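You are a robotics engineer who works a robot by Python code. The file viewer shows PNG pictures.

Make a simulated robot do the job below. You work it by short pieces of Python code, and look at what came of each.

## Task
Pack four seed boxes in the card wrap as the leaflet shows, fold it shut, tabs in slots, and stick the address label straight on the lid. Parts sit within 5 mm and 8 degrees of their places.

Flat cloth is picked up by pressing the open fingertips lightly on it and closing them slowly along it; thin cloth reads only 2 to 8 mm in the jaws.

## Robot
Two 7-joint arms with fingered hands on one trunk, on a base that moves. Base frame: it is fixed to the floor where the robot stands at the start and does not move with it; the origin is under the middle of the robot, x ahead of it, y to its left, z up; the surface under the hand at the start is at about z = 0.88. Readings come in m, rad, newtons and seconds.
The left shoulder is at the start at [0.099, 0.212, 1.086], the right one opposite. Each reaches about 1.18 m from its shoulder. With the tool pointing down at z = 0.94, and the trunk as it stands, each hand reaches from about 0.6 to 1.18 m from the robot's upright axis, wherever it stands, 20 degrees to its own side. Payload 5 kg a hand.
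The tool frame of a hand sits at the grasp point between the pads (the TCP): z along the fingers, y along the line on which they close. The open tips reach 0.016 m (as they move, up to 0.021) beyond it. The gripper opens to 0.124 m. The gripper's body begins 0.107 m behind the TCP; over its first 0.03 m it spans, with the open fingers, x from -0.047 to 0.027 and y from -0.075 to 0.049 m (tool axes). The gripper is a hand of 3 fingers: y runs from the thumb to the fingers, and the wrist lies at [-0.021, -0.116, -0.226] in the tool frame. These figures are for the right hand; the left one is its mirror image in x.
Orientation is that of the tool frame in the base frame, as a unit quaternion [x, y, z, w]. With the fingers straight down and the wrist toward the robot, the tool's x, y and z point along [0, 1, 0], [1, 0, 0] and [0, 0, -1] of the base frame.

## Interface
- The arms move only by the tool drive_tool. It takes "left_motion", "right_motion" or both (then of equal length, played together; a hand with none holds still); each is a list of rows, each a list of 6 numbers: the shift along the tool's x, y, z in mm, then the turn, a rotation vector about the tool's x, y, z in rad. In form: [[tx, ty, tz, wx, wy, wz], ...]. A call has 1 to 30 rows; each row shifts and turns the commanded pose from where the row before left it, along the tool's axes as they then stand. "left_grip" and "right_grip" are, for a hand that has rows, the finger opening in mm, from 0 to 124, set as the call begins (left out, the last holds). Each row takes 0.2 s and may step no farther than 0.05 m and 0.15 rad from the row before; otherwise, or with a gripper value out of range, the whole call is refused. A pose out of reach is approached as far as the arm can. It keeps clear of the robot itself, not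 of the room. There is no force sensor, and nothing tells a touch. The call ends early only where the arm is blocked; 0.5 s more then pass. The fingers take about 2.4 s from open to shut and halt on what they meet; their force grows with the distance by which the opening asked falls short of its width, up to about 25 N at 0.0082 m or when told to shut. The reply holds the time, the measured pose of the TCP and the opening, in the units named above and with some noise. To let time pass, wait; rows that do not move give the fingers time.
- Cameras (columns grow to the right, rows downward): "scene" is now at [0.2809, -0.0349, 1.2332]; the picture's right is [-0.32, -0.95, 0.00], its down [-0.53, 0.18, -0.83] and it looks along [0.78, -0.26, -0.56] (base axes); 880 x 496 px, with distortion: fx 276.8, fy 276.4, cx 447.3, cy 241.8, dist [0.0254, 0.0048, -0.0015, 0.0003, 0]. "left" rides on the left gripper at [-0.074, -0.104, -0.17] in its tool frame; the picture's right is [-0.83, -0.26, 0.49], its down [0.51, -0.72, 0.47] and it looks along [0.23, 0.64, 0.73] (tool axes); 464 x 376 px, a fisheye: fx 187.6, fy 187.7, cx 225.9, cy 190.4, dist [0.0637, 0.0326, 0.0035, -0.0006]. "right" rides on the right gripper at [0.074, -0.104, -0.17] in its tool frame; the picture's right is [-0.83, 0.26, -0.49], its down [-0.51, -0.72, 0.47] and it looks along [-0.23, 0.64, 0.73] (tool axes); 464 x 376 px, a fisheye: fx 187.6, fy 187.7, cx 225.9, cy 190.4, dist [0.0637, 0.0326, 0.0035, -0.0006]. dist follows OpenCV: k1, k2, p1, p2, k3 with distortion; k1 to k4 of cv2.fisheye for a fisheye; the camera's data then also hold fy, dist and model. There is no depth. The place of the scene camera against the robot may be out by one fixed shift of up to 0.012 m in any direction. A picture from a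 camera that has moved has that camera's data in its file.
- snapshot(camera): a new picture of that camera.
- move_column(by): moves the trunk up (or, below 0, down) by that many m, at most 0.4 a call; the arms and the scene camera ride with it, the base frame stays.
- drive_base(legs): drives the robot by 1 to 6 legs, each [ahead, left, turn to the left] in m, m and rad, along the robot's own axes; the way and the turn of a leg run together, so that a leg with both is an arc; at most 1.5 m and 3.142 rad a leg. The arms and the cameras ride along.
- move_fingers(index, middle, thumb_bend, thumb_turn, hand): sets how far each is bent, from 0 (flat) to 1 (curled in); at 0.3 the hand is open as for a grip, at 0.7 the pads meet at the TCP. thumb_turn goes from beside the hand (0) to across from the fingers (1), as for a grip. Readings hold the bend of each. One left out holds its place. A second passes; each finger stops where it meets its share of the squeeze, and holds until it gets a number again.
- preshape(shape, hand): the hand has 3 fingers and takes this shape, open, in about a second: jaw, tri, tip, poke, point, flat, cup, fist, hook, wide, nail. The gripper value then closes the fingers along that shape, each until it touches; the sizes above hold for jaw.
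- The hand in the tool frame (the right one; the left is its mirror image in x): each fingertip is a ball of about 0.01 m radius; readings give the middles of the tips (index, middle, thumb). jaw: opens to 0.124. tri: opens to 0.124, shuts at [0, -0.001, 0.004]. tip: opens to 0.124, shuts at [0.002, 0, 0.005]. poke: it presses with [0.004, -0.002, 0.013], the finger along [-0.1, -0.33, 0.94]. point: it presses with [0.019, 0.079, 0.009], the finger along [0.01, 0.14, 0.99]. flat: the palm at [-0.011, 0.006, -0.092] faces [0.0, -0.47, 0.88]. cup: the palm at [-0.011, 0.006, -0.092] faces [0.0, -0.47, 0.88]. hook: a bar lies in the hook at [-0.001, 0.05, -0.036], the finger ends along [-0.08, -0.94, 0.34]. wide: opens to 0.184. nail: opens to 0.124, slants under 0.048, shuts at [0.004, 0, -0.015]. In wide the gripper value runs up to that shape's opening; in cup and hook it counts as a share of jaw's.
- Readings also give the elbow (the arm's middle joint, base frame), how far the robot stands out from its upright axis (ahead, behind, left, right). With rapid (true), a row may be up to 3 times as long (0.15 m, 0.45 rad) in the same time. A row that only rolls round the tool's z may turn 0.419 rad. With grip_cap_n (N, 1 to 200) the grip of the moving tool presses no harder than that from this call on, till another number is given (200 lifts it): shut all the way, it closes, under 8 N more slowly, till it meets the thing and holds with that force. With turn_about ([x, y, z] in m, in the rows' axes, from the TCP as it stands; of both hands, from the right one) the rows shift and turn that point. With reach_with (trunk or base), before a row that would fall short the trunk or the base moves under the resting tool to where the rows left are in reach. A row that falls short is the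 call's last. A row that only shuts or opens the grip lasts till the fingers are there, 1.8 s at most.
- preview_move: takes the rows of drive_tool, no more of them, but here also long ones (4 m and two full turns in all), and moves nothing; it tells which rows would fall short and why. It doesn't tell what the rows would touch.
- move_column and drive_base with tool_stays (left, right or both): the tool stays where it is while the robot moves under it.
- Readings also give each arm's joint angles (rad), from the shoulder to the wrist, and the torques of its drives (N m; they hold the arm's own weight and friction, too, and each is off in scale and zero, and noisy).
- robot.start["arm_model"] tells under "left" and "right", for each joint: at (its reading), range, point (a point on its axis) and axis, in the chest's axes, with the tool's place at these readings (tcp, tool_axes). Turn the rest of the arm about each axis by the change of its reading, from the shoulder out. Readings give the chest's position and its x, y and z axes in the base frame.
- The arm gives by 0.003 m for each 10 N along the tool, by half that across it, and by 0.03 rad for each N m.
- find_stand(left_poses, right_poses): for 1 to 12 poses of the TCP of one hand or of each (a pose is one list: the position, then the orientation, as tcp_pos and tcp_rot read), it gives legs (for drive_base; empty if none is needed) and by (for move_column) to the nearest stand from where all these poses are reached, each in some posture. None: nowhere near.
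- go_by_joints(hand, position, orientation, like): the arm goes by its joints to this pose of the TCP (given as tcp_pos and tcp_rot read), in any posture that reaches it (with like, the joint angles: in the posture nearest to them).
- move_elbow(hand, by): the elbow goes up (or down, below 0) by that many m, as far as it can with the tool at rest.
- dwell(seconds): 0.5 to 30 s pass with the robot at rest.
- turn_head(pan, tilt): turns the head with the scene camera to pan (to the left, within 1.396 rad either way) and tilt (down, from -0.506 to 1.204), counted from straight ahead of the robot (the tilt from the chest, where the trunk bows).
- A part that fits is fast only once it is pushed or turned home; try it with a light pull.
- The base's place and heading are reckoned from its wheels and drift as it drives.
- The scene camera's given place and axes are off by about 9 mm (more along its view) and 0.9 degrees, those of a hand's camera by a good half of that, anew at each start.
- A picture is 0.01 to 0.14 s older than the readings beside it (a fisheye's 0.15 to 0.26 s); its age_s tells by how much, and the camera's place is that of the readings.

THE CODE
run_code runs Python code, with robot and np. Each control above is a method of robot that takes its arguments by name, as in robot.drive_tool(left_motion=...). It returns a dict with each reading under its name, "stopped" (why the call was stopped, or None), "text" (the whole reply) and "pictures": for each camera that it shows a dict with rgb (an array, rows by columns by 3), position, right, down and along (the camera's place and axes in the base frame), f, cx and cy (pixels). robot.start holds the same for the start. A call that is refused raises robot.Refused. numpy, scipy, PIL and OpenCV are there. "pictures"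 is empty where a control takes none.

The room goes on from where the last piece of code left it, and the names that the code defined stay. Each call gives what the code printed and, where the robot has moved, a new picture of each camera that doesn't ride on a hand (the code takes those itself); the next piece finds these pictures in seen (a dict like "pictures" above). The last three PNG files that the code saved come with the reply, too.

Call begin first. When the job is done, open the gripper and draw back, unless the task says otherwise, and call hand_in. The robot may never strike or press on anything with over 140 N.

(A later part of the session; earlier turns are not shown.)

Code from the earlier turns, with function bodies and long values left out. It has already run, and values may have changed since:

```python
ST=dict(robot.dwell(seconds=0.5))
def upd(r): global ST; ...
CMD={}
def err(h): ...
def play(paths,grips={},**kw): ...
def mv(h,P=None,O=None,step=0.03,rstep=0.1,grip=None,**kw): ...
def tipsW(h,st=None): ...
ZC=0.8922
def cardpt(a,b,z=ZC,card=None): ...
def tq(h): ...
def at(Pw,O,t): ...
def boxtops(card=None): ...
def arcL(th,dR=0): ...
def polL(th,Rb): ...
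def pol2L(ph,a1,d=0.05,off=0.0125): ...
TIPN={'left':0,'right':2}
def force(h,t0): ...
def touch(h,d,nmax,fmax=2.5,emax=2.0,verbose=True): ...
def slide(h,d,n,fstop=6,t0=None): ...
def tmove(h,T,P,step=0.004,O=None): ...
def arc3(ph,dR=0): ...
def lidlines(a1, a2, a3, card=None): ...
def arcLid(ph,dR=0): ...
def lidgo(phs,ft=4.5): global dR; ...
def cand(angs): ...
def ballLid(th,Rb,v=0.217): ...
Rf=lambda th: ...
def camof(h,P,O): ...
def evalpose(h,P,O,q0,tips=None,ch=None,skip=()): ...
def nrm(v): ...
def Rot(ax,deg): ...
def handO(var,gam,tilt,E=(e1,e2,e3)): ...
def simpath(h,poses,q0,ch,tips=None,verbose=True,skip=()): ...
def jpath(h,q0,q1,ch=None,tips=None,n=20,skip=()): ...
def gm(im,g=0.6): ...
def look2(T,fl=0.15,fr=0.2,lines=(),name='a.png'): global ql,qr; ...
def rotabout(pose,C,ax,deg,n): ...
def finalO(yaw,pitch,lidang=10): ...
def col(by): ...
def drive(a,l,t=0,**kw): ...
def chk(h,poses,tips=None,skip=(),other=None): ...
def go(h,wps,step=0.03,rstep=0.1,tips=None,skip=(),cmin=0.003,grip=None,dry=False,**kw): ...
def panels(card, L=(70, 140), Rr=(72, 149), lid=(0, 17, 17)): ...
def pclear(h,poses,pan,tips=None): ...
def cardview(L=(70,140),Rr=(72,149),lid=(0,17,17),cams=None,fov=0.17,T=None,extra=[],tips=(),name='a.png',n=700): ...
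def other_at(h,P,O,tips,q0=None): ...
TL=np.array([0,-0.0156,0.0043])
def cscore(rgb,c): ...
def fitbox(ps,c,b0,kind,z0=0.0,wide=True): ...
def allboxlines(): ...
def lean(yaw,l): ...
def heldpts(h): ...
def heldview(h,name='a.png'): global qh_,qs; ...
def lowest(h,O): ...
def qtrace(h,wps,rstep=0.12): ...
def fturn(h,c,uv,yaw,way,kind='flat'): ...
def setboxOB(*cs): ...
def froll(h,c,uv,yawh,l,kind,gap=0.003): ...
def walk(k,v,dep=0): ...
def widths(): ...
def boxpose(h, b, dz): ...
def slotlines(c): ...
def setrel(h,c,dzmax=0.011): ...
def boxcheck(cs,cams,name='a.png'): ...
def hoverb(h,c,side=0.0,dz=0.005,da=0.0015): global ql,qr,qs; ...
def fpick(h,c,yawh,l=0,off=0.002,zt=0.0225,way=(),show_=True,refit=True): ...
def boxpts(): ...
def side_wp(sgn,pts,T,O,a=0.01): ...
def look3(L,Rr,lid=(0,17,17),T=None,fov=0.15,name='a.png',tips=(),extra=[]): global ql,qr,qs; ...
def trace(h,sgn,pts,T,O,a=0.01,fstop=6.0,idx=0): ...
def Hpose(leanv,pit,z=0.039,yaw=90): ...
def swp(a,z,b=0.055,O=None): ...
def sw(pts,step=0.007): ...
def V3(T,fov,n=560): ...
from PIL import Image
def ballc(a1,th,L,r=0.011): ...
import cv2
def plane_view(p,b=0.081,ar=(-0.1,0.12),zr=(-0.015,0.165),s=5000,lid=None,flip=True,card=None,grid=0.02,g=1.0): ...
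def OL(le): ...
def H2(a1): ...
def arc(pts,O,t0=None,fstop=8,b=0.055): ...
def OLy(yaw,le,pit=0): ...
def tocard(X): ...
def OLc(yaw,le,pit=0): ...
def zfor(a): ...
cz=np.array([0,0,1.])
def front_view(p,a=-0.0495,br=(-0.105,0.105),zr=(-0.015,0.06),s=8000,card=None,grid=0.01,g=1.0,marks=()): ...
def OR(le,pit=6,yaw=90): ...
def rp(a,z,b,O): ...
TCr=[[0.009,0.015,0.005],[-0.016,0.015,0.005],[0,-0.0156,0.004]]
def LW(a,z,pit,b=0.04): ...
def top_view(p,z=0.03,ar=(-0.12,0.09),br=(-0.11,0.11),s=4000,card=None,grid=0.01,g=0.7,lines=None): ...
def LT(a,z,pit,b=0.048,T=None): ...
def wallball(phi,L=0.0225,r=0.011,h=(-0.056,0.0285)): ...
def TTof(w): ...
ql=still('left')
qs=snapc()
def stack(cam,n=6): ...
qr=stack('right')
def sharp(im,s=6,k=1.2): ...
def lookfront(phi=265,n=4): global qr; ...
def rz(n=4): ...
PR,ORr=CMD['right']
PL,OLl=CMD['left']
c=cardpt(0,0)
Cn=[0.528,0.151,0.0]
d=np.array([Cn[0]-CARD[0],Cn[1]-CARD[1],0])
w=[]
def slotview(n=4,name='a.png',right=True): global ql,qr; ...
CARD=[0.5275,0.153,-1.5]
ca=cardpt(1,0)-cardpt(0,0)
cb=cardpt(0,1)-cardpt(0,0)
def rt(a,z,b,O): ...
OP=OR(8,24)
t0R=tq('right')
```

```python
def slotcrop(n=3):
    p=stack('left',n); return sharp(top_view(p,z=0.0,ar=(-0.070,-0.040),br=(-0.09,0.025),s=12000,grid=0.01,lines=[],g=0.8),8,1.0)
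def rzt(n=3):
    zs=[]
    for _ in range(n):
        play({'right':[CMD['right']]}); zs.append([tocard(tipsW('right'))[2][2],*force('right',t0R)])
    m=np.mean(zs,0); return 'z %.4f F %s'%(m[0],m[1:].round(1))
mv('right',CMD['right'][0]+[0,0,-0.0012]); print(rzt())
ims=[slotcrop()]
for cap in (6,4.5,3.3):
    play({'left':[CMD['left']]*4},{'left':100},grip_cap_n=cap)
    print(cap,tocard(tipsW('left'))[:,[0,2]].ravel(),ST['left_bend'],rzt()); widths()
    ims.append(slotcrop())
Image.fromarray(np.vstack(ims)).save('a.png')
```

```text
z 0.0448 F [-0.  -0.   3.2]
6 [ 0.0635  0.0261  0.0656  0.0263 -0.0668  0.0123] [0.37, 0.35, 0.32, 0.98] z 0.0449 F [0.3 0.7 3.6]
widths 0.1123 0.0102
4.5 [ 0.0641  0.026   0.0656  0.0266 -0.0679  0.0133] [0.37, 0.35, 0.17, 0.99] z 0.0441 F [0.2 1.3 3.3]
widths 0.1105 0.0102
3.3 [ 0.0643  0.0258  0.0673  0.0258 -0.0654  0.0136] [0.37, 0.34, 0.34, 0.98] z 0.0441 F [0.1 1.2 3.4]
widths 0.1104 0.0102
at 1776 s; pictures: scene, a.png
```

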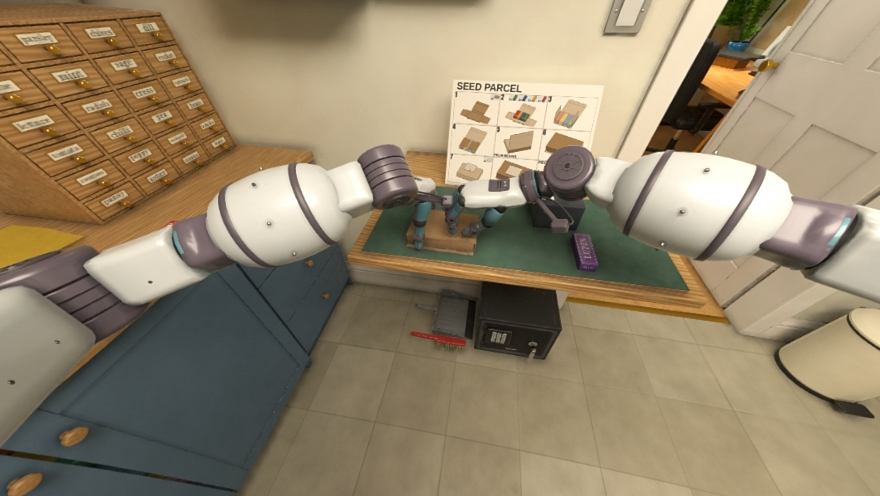

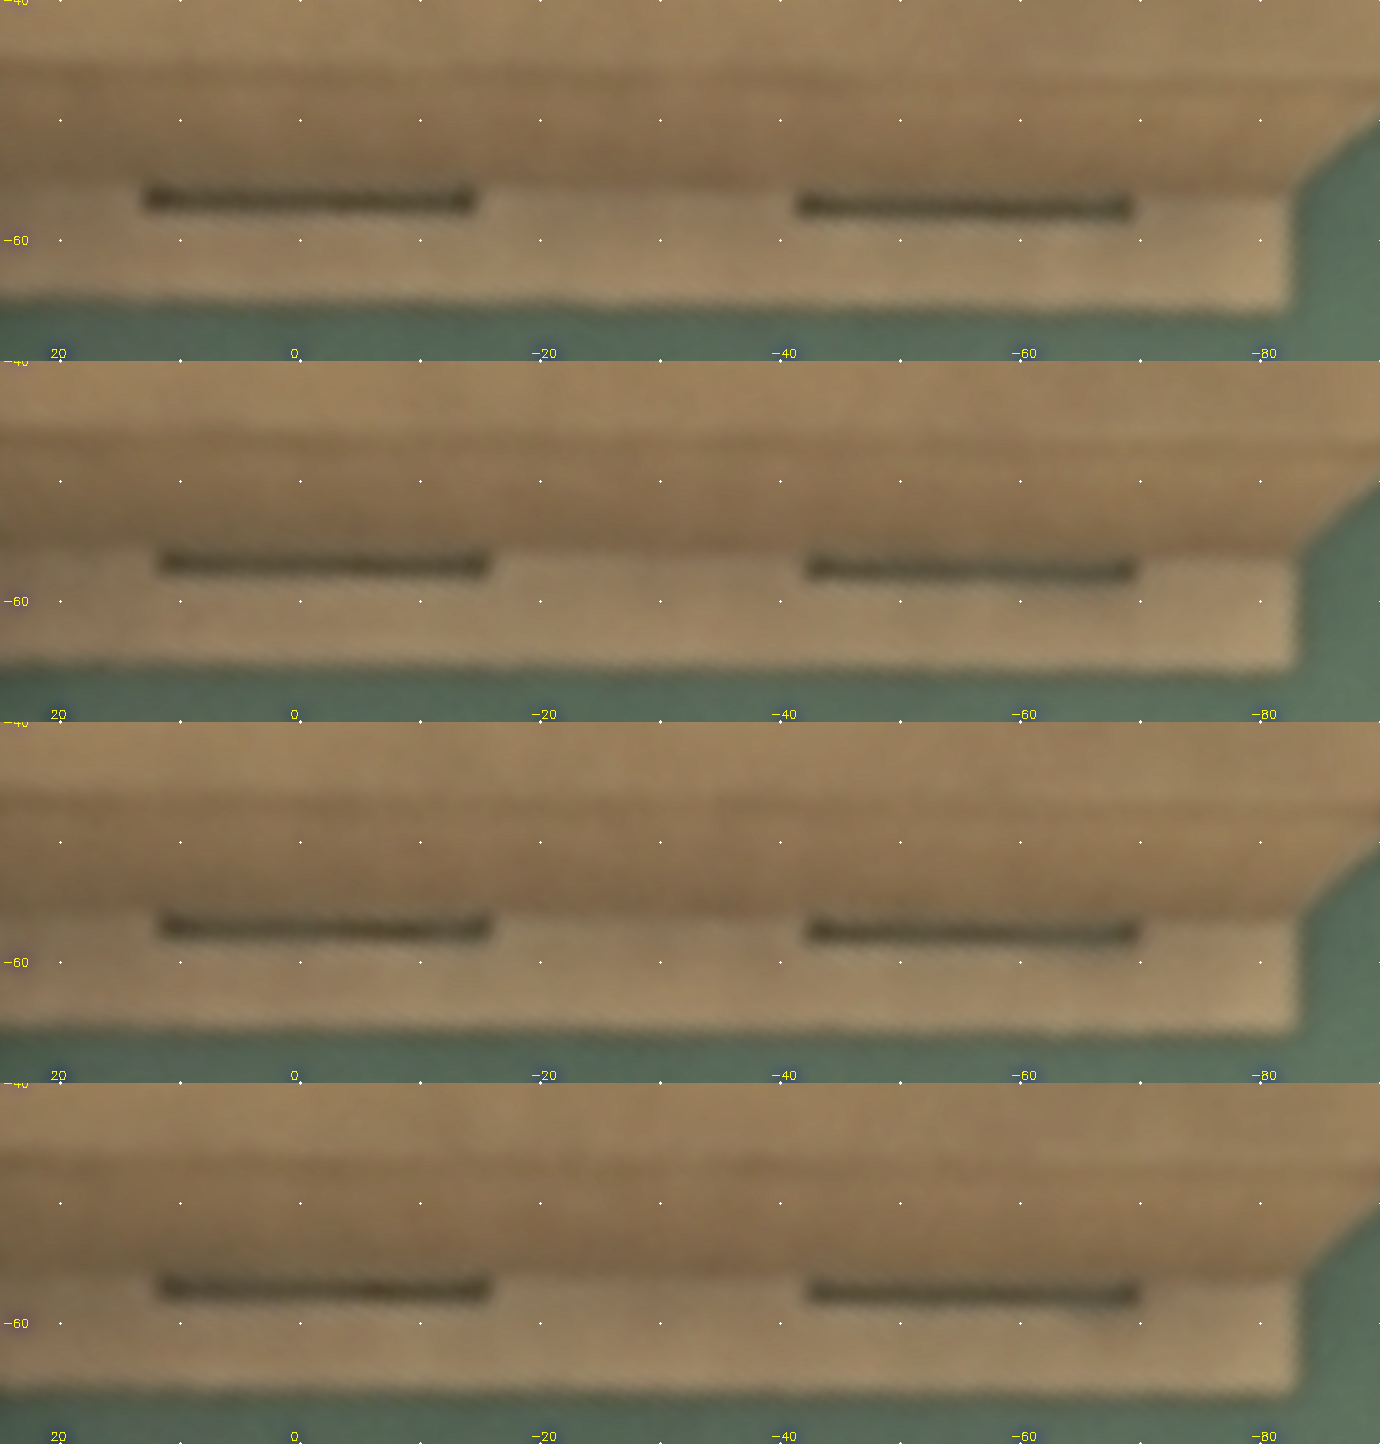

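```python
ims=[]
for w_,cap in ((100,2),(114,2),(118,2),(124,2)):
    play({'left':[CMD['left']]*4},{'left':w_},grip_cap_n=cap)
    print(w_,cap,tocard(tipsW('left'))[:,[0,2]].ravel(),ST['left_bend'],rzt(2)); widths()
    ims.append(slotcrop())
Image.fromarray(np.vstack(ims)).save('a.png')
```

```text
100 2 [ 0.0643  0.0257  0.0683  0.026  -0.0669  0.013 ] [0.37, 0.34, 0.32, 0.98] z 0.0442 F [0.  1.2 3.5]
widths 0.1109 0.0102
114 2 [ 0.0644  0.0267  0.0677  0.0273 -0.0661  0.0135] [0.36, 0.33, 0.33, 0.98] z 0.0441 F [0.3 0.7 3.3]
widths 0.1125 0.0089
118 2 [ 0.0705  0.0284  0.069   0.0286 -0.0676  0.0139] [0.32, 0.32, 0.32, 0.97] z 0.0439 F [0.9 0.3 2.8]
widths 0.1148 0.01
124 2 [ 0.0733  0.029   0.0717  0.0288 -0.0703  0.0143] [0.3, 0.3, 0.3, 0.97] z 0.0441 F [0.8 0.1 3.3]
widths 0.1248 0.0084
at 1785 s; pictures: scene, a.png
```

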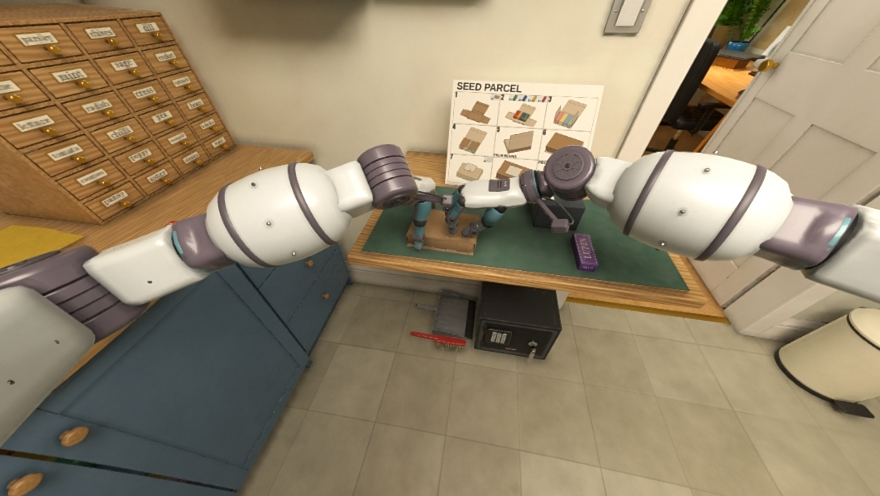

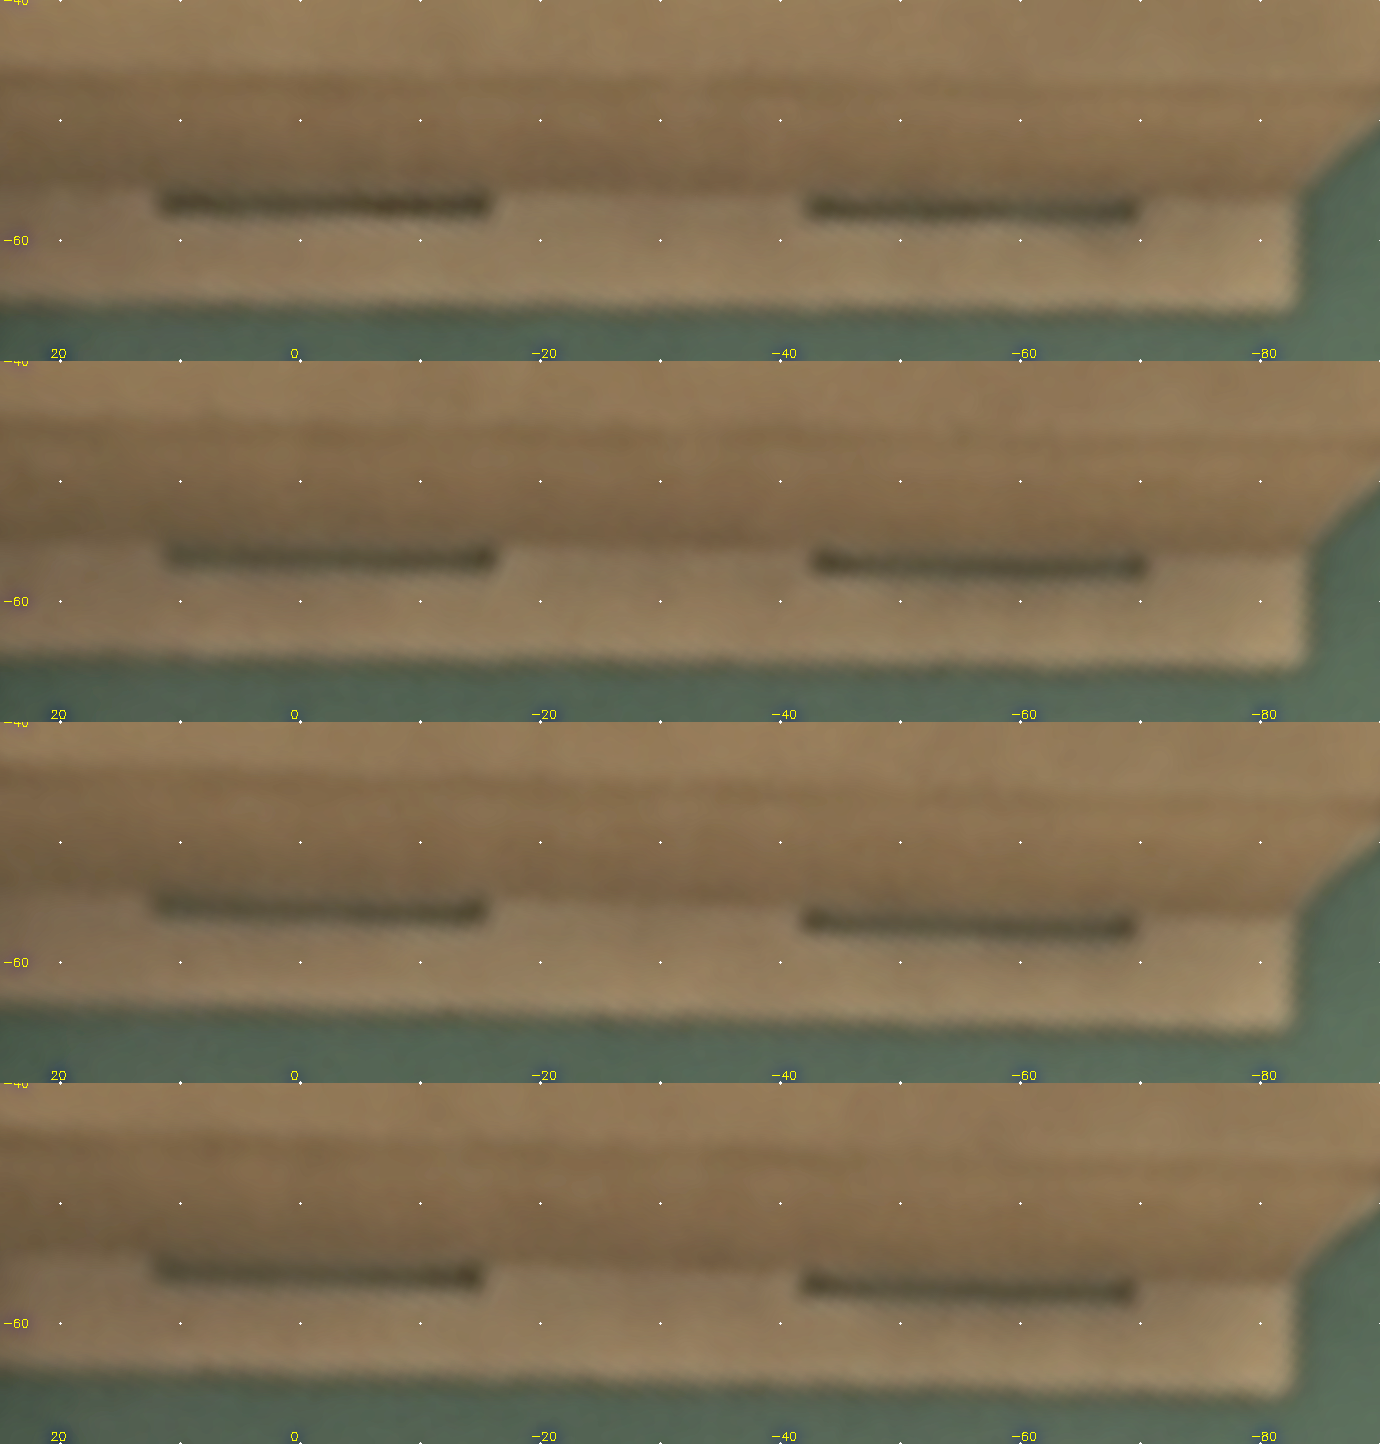

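```python
ims=[]
for k in range(5):
    mv('right',CMD['right'][0]+[0,0,-0.001]); print(rzt(3),err('right')[0],ST['right_bend'])
    if k in (2,4): ims.append(slotcrop())
qr=stack('right',4)
im=plane_view(qr,b=-0.081,ar=(-0.085,0.04),zr=(-0.012,0.045),s=11000,lid=(90,180,270),g=0.6,grid=0.01,flip=False)
ims.append(cv2.resize(sharp(im),(1380,im.shape[0])))
Image.fromarray(np.vstack(ims)).save('a.png')
```

```text
z 0.0441 F [ 0.4 -1.   4.4] [-1.  -2.1  4. ] [0.66, 0.67, 0.67, 1.0]
z 0.0446 F [ 0.7 -0.6  5.8] [ 0.1 -1.5  5.9] [0.66, 0.67, 0.68, 1.0]
z 0.0441 F [ 0.8 -1.   7.9] [-0.4 -0.8  5.2] [0.66, 0.67, 0.67, 1.0]
z 0.0446 F [ 0.5 -0.7  8.9] [ 0.4 -1.   6.4] [0.66, 0.67, 0.66, 1.0]
z 0.0444 F [ 0.8 -1.9 11.9] [ 0.3 -1.4  7.5] [0.66, 0.67, 0.67, 1.0]
at 1794 s; pictures: scene, a.png
```

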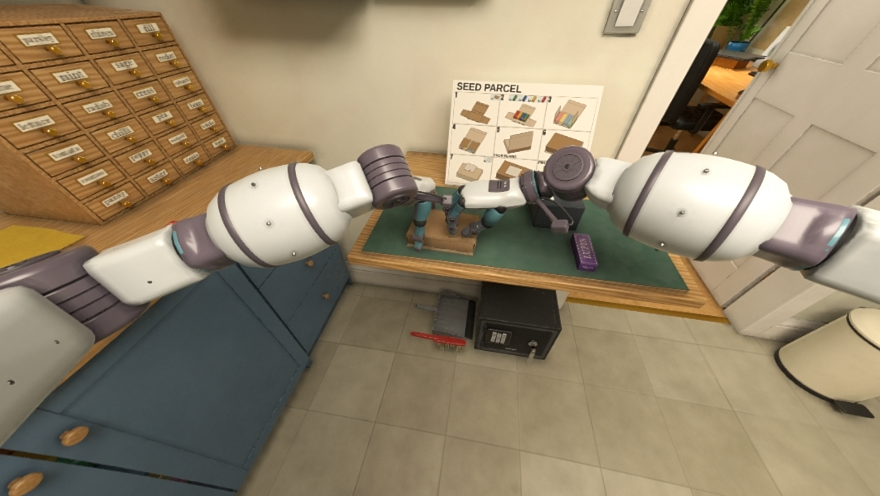

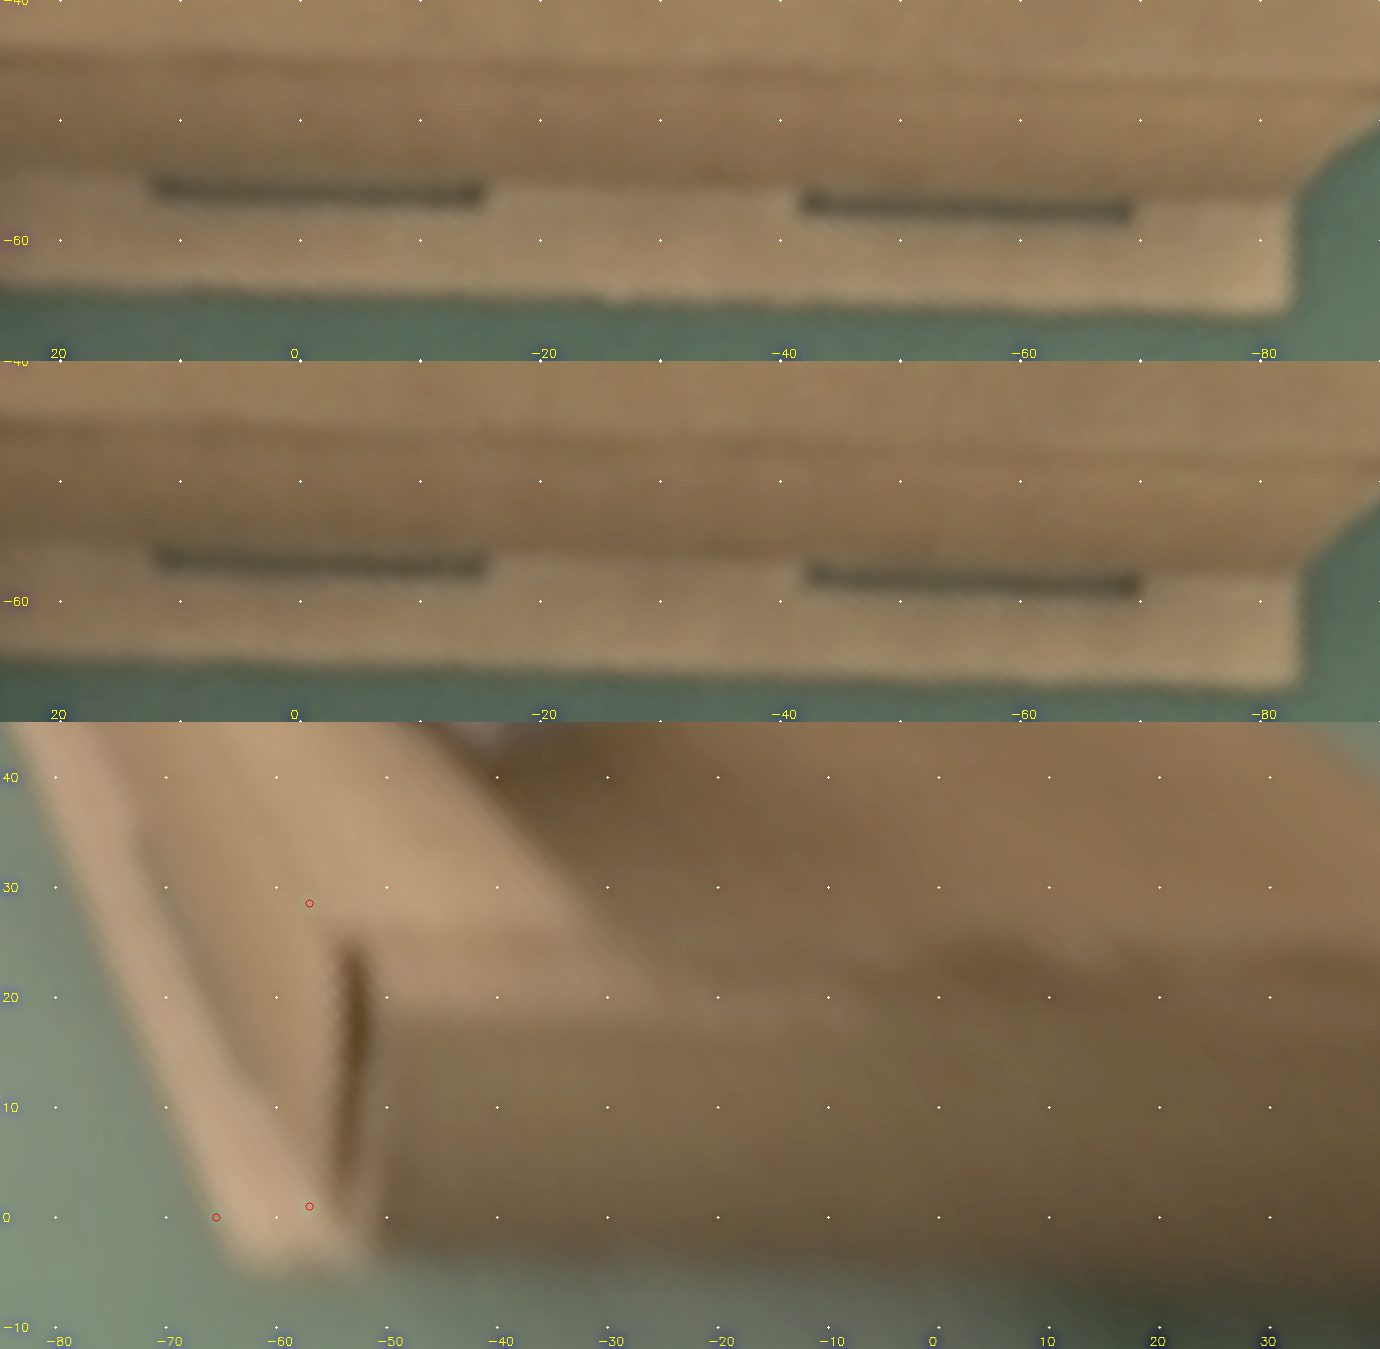

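```python
upd(robot.dwell(seconds=2))
mv('right',CMD['right'][0]+[0,0,0.005],step=0.002); print(rzt(2))
ims=[]
for k in range(8):
    mv('right',CMD['right'][0]+[0,0,0.0006 if k<6 else 0.003]); print(rzt(1),err('right')[0])
    if k in (1,3,5,7): ims.append(slotcrop())
Image.fromarray(np.vstack(ims)).save('a.png')
```

```text
z 0.0458 F [0.8 1.1 5.1]
z 0.0434 F [0.8 1.4 2. ] [-0.6 -0.7  2.5]
z 0.0438 F [ 0.3 -0.4  1.9] [-0.8 -1.1  1.8]
z 0.0453 F [ 0.4 -0.2  0.7] [-1.8 -0.5  2.7]
z 0.0455 F [ 0.7  0.3 -0.1] [-0.3 -1.5  2.3]
z 0.0455 F [0.1 0.2 0.2] [-0.3 -1.5  1.7]
z 0.0458 F [0.3 0.3 0.1] [ 0.1 -1.6  1.4]
z 0.0496 F [-0.1 -0.1  0.2] [-0.  -1.5  2.2]
z 0.0523 F [-0.   0.6 -0.5] [-0.2 -1.6  1.9]
at 1805 s; pictures: scene, a.png
```

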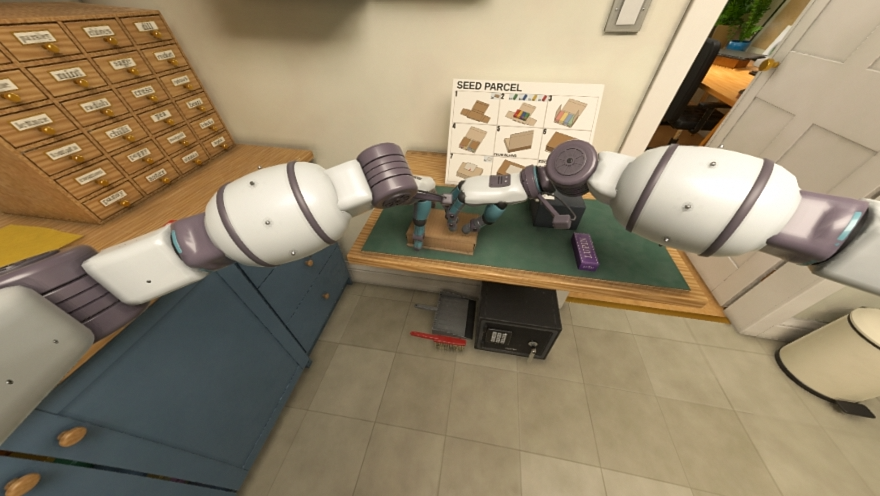

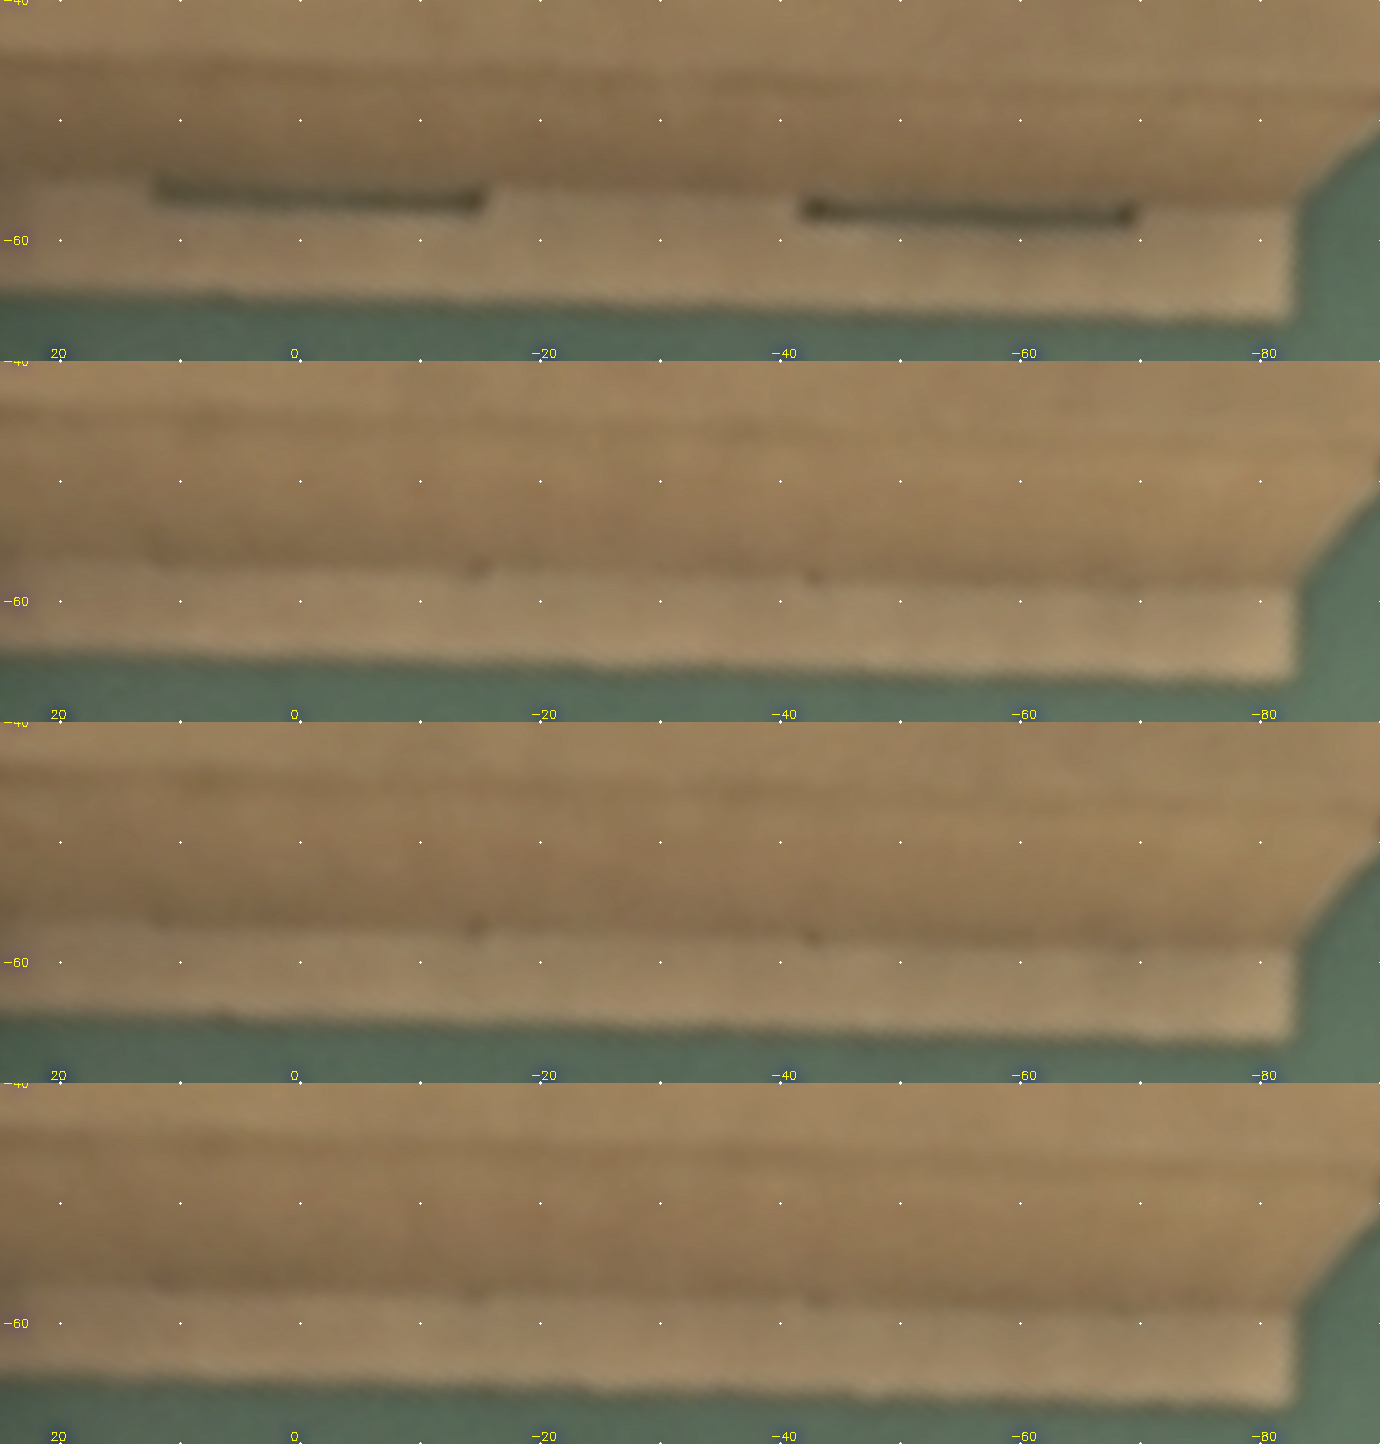

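```python
ims=[]
mv('right',CMD['right'][0]+[0,0,-0.0055],step=0.003)
for k in range(11):
    mv('right',CMD['right'][0]+[0,0,-0.001]); s=rzt(2); print(s,err('right')[0])
    if k in (4,): ims.append(slotcrop())
    if force('right',t0R)[2]>9: break
ims.append(slotcrop())
qr=stack('right',4)
im=plane_view(qr,b=-0.081,ar=(-0.085,0.04),zr=(-0.012,0.045),s=11000,lid=(90,180,270),g=0.6,grid=0.01,flip=False)
ims.append(cv2.resize(sharp(im),(1380,im.shape[0])))
Image.fromarray(np.vstack(ims)).save('a.png')
```

```text
z 0.0454 F [ 0.1  0.1 -0.2] [-0.6 -1.1  1.5]
z 0.0454 F [ 0.1 -0.1  0.3] [-0.7 -1.3  2.5]
z 0.0464 F [0.4 0.1 1.4] [-0.6 -1.7  2.9]
z 0.0454 F [ 0.6 -0.5  2.9] [-0.5 -1.2  3.2]
z 0.0454 F [ 0.9 -0.4  4.7] [-0.4 -1.3  4.2]
z 0.0455 F [ 0.6 -0.6  6.8] [ 0.4 -0.2  5.3]
z 0.0455 F [ 0.9 -1.   9.4] [ 0.3 -2.1  6.1]
at 1814 s; pictures: scene, a.png
```

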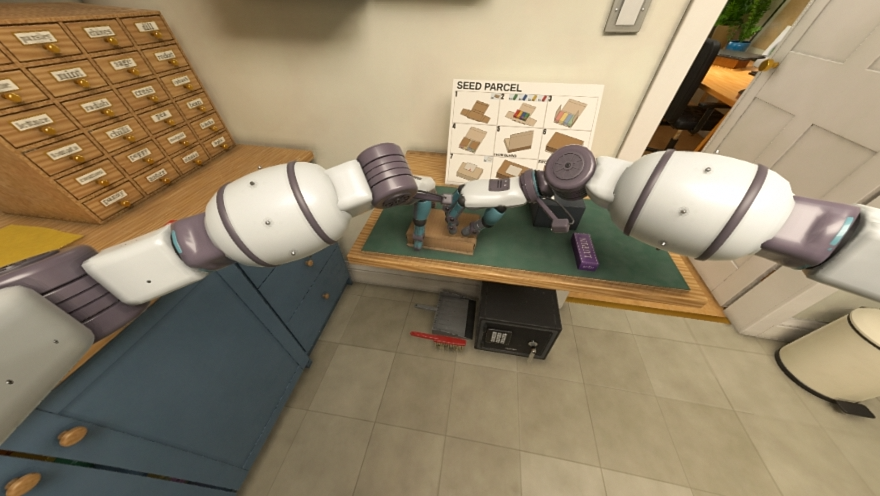

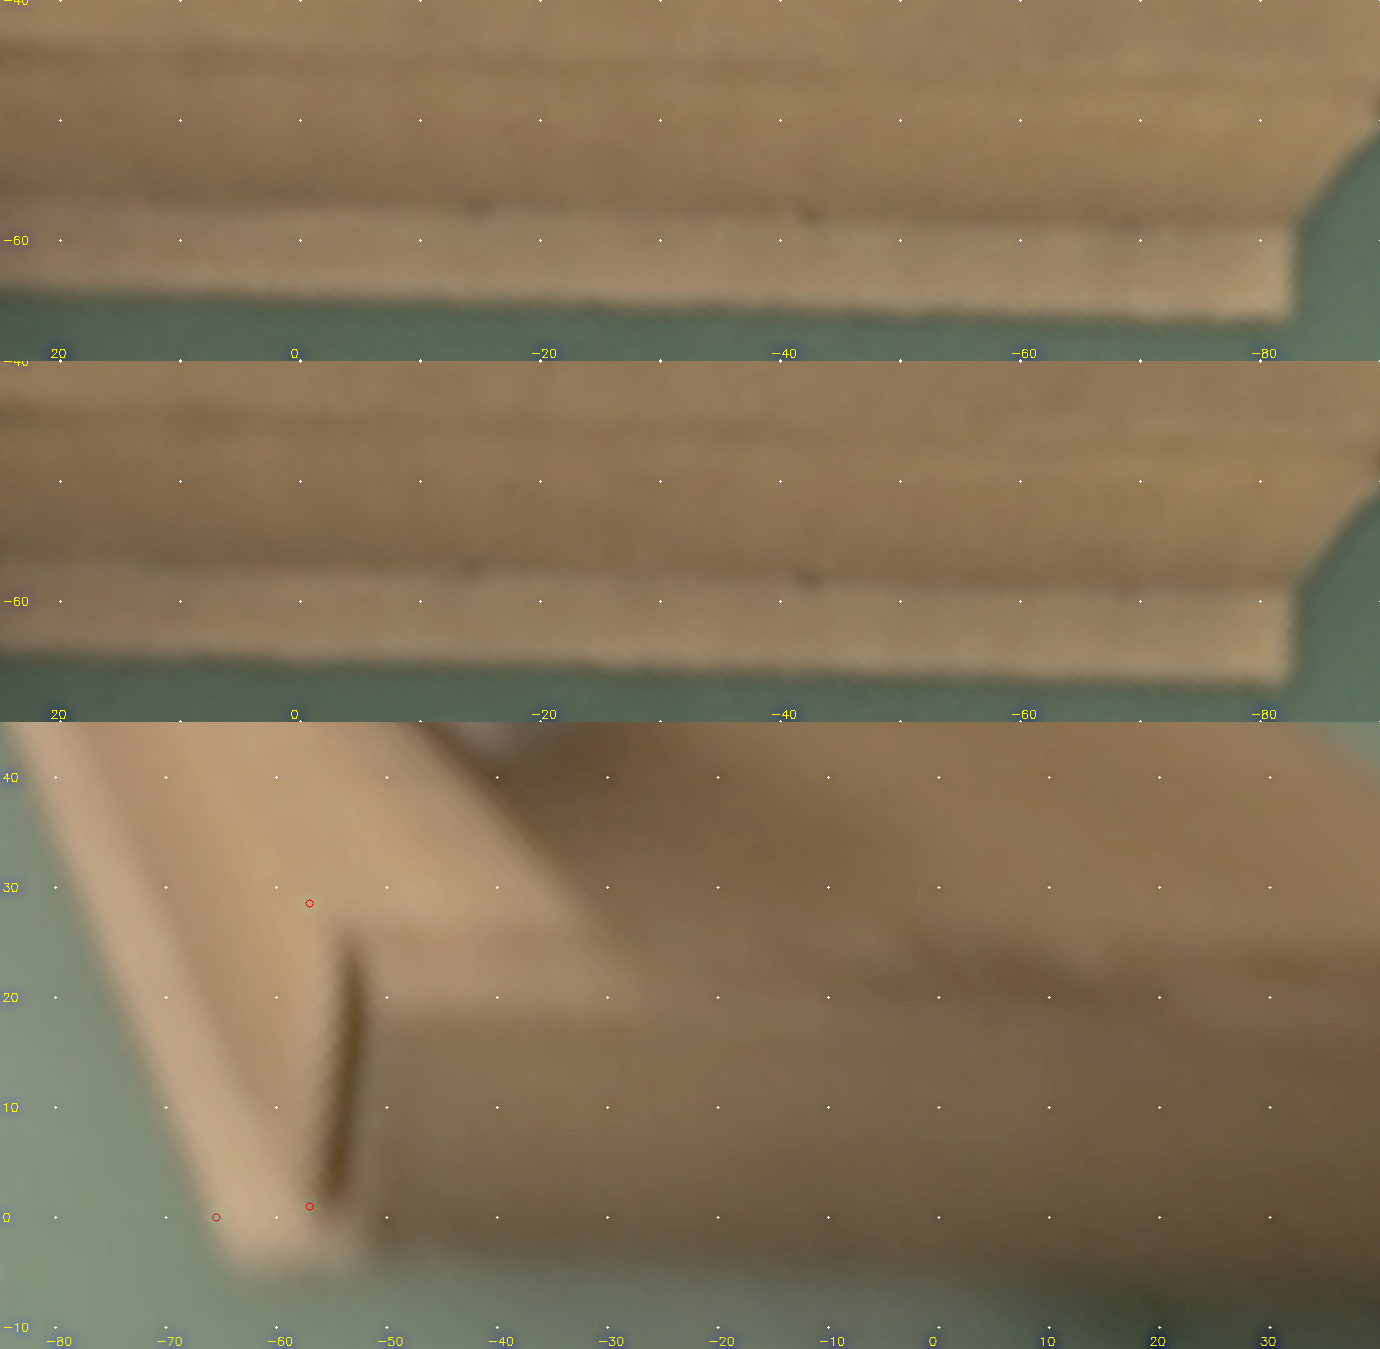

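```python
mv('right',CMD['right'][0]+[0,0,0.0012]); print(rzt(3))
def slotcrop2(n=3):
    p=stack('left',n); return sharp(top_view(p,z=0.0,ar=(-0.068,-0.042),br=(-0.09,0.025),s=12000,grid=0.01,lines=[],g=0.8),8,1.0)
t0L=tq('left'); ims=[]
for cap in (3,5,6.5,8):
    play({'left':[CMD['left']]*5},{'left':100},grip_cap_n=cap)
    if cap==3: mv('left',CMD['left'][0]+[0,0,-0.001])
    print(cap,tocard(tipsW('left'))[:,[0,2]].ravel(),ST['left_bend'],force('left',t0L).round(1),rzt(3)); widths()
    ims.append(slotcrop2())
Image.fromarray(np.vstack(ims)).save('a.png')
```

```text
z 0.0455 F [0.2 0.5 7.5]
3 [ 0.0688  0.0273  0.0678  0.0274 -0.0647  0.0131] [0.32, 0.34, 0.32, 0.98] [-0.4 -0.4  2.2] z 0.0454 F [-0.1  0.1  7.4]
widths 0.116 0.0103
5 [ 0.0685  0.0255  0.0687  0.0255 -0.0635  0.0119] [0.34, 0.34, 0.35, 0.98] [-0.5  0.3 -0.6] z 0.0460 F [-0.1  0.6  7. ]
widths 0.1102 0.0103
6.5 [ 0.0684  0.026   0.0677  0.0266 -0.0621  0.0114] [0.34, 0.34, 0.34, 0.98] [-0.2  0.   0.6] z 0.0458 F [-0.3 -0.   7.7]
widths 0.1121 0.0079
8 [ 0.0676  0.0261  0.0676  0.0265 -0.0622  0.0113] [0.34, 0.34, 0.34, 0.98] [-0.3 -0.2  0.2] z 0.0455 F [-0.5  0.1  7.2]
widths 0.1121 0.0088
at 1826 s; pictures: scene, a.png
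```

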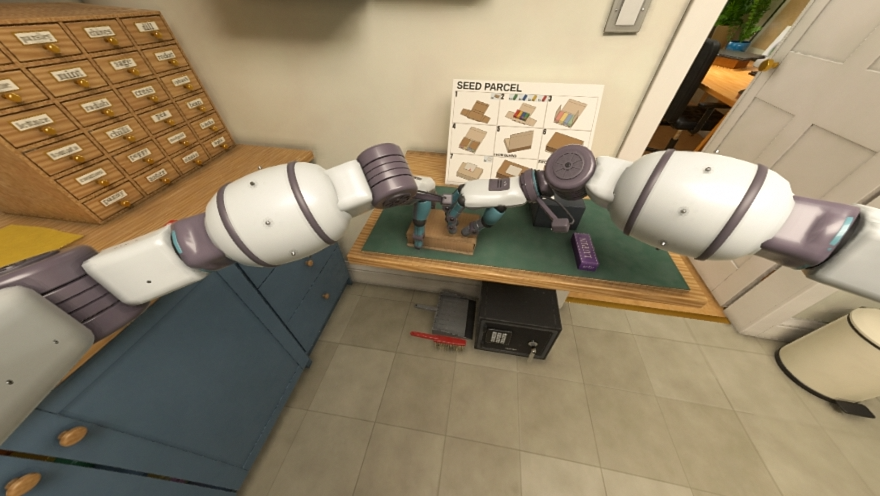

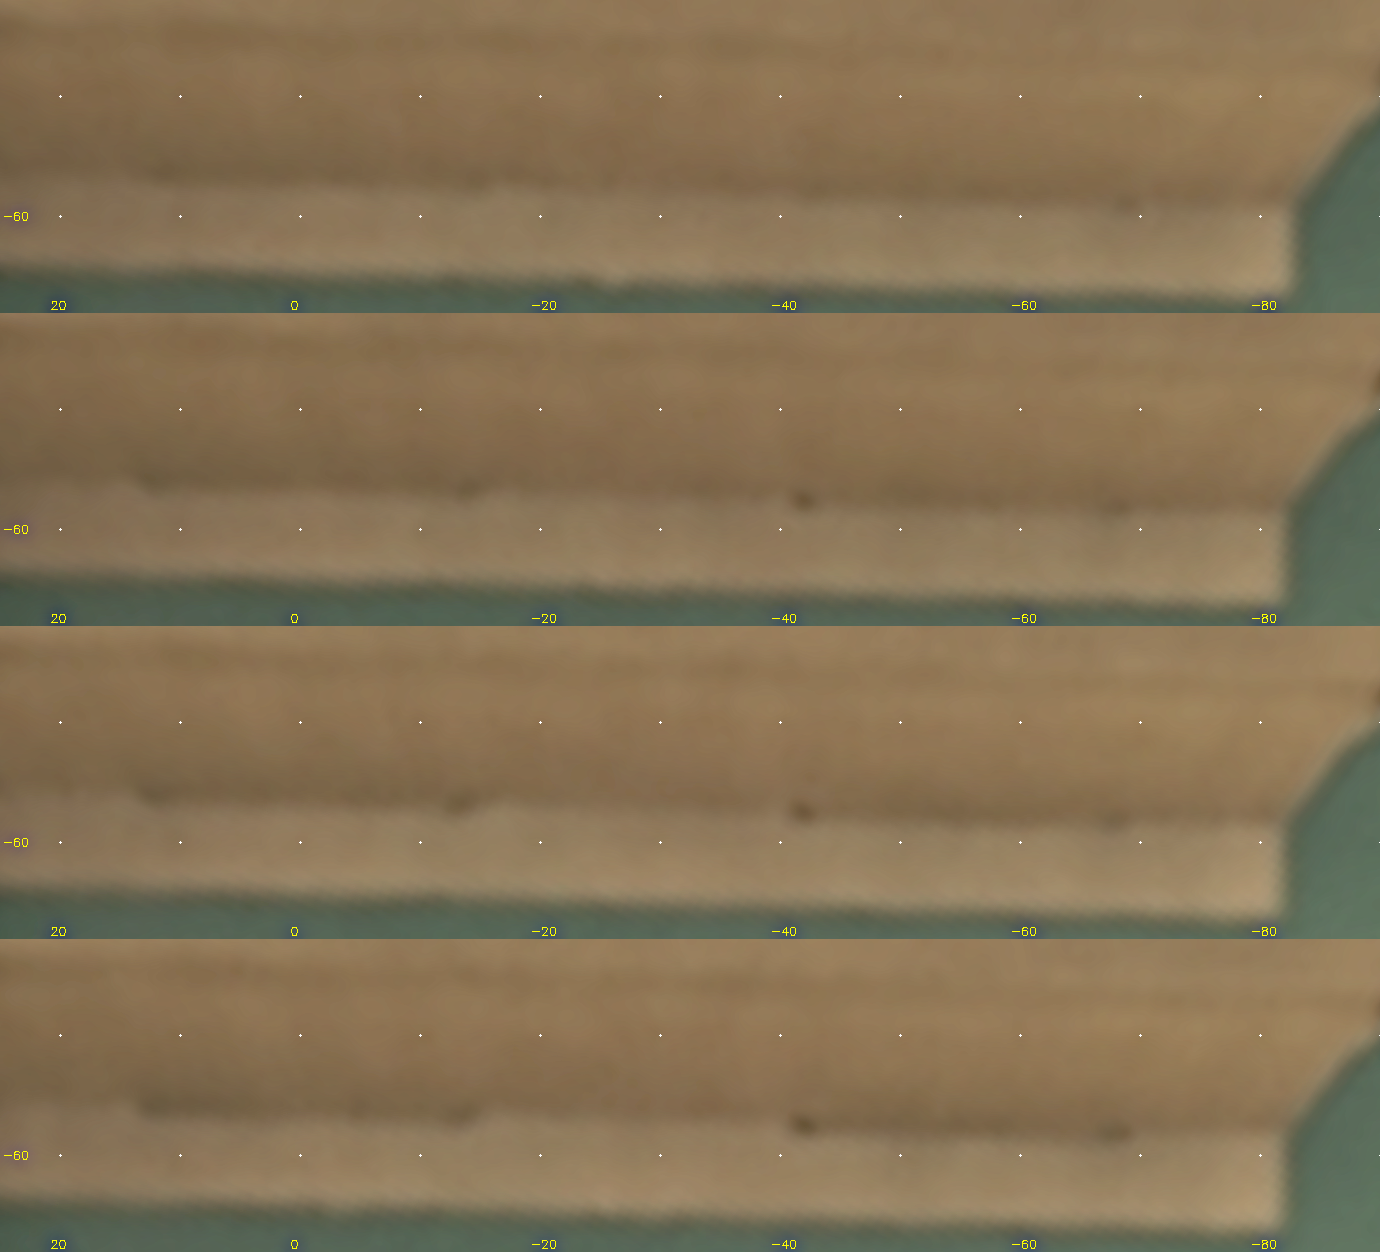

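```python
ims=[]
for cap in (9.5,11,12.5,14):
    play({'left':[CMD['left']]*5},{'left':100},grip_cap_n=cap)
    s=rzt(3); print(cap,tocard(tipsW('left'))[:,[0,2]].ravel(),ST['left_bend'],force('left',t0L).round(1),s); widths()
    ims.append(slotcrop2())
    if float(s.split()[1])<0.0442: break
Image.fromarray(np.vstack(ims)).save('a.png')
```

```text
9.5 [ 0.0677  0.0257  0.0677  0.0261 -0.0622  0.0113] [0.35, 0.35, 0.34, 0.98] [-0.7  0.1  0.4] z 0.0449 F [-0.8  0.   7.5]
widths 0.1106 0.0098
11 [ 0.0678  0.026   0.0678  0.0264 -0.0609  0.0115] [0.35, 0.35, 0.35, 0.98] [-0.1  0.  -0.3] z 0.0449 F [-0.6  0.3  7.2]
widths 0.1106 0.0098
12.5 [ 0.0677  0.0245  0.0676  0.0263 -0.0607  0.0114] [0.34, 0.35, 0.35, 0.98] [ 0.4  0.1 -0.1] z 0.0444 F [-0.9 -0.1  6.9]
widths 0.1102 0.0093
14 [ 0.0675  0.0245  0.0675  0.0263 -0.061   0.0119] [0.34, 0.35, 0.34, 0.98] [ 0.3 -0.4  0.7] z 0.0443 F [-0.9 -0.   7.1]
widths 0.1117 0.0098
at 1834 s; pictures: scene, a.png
```

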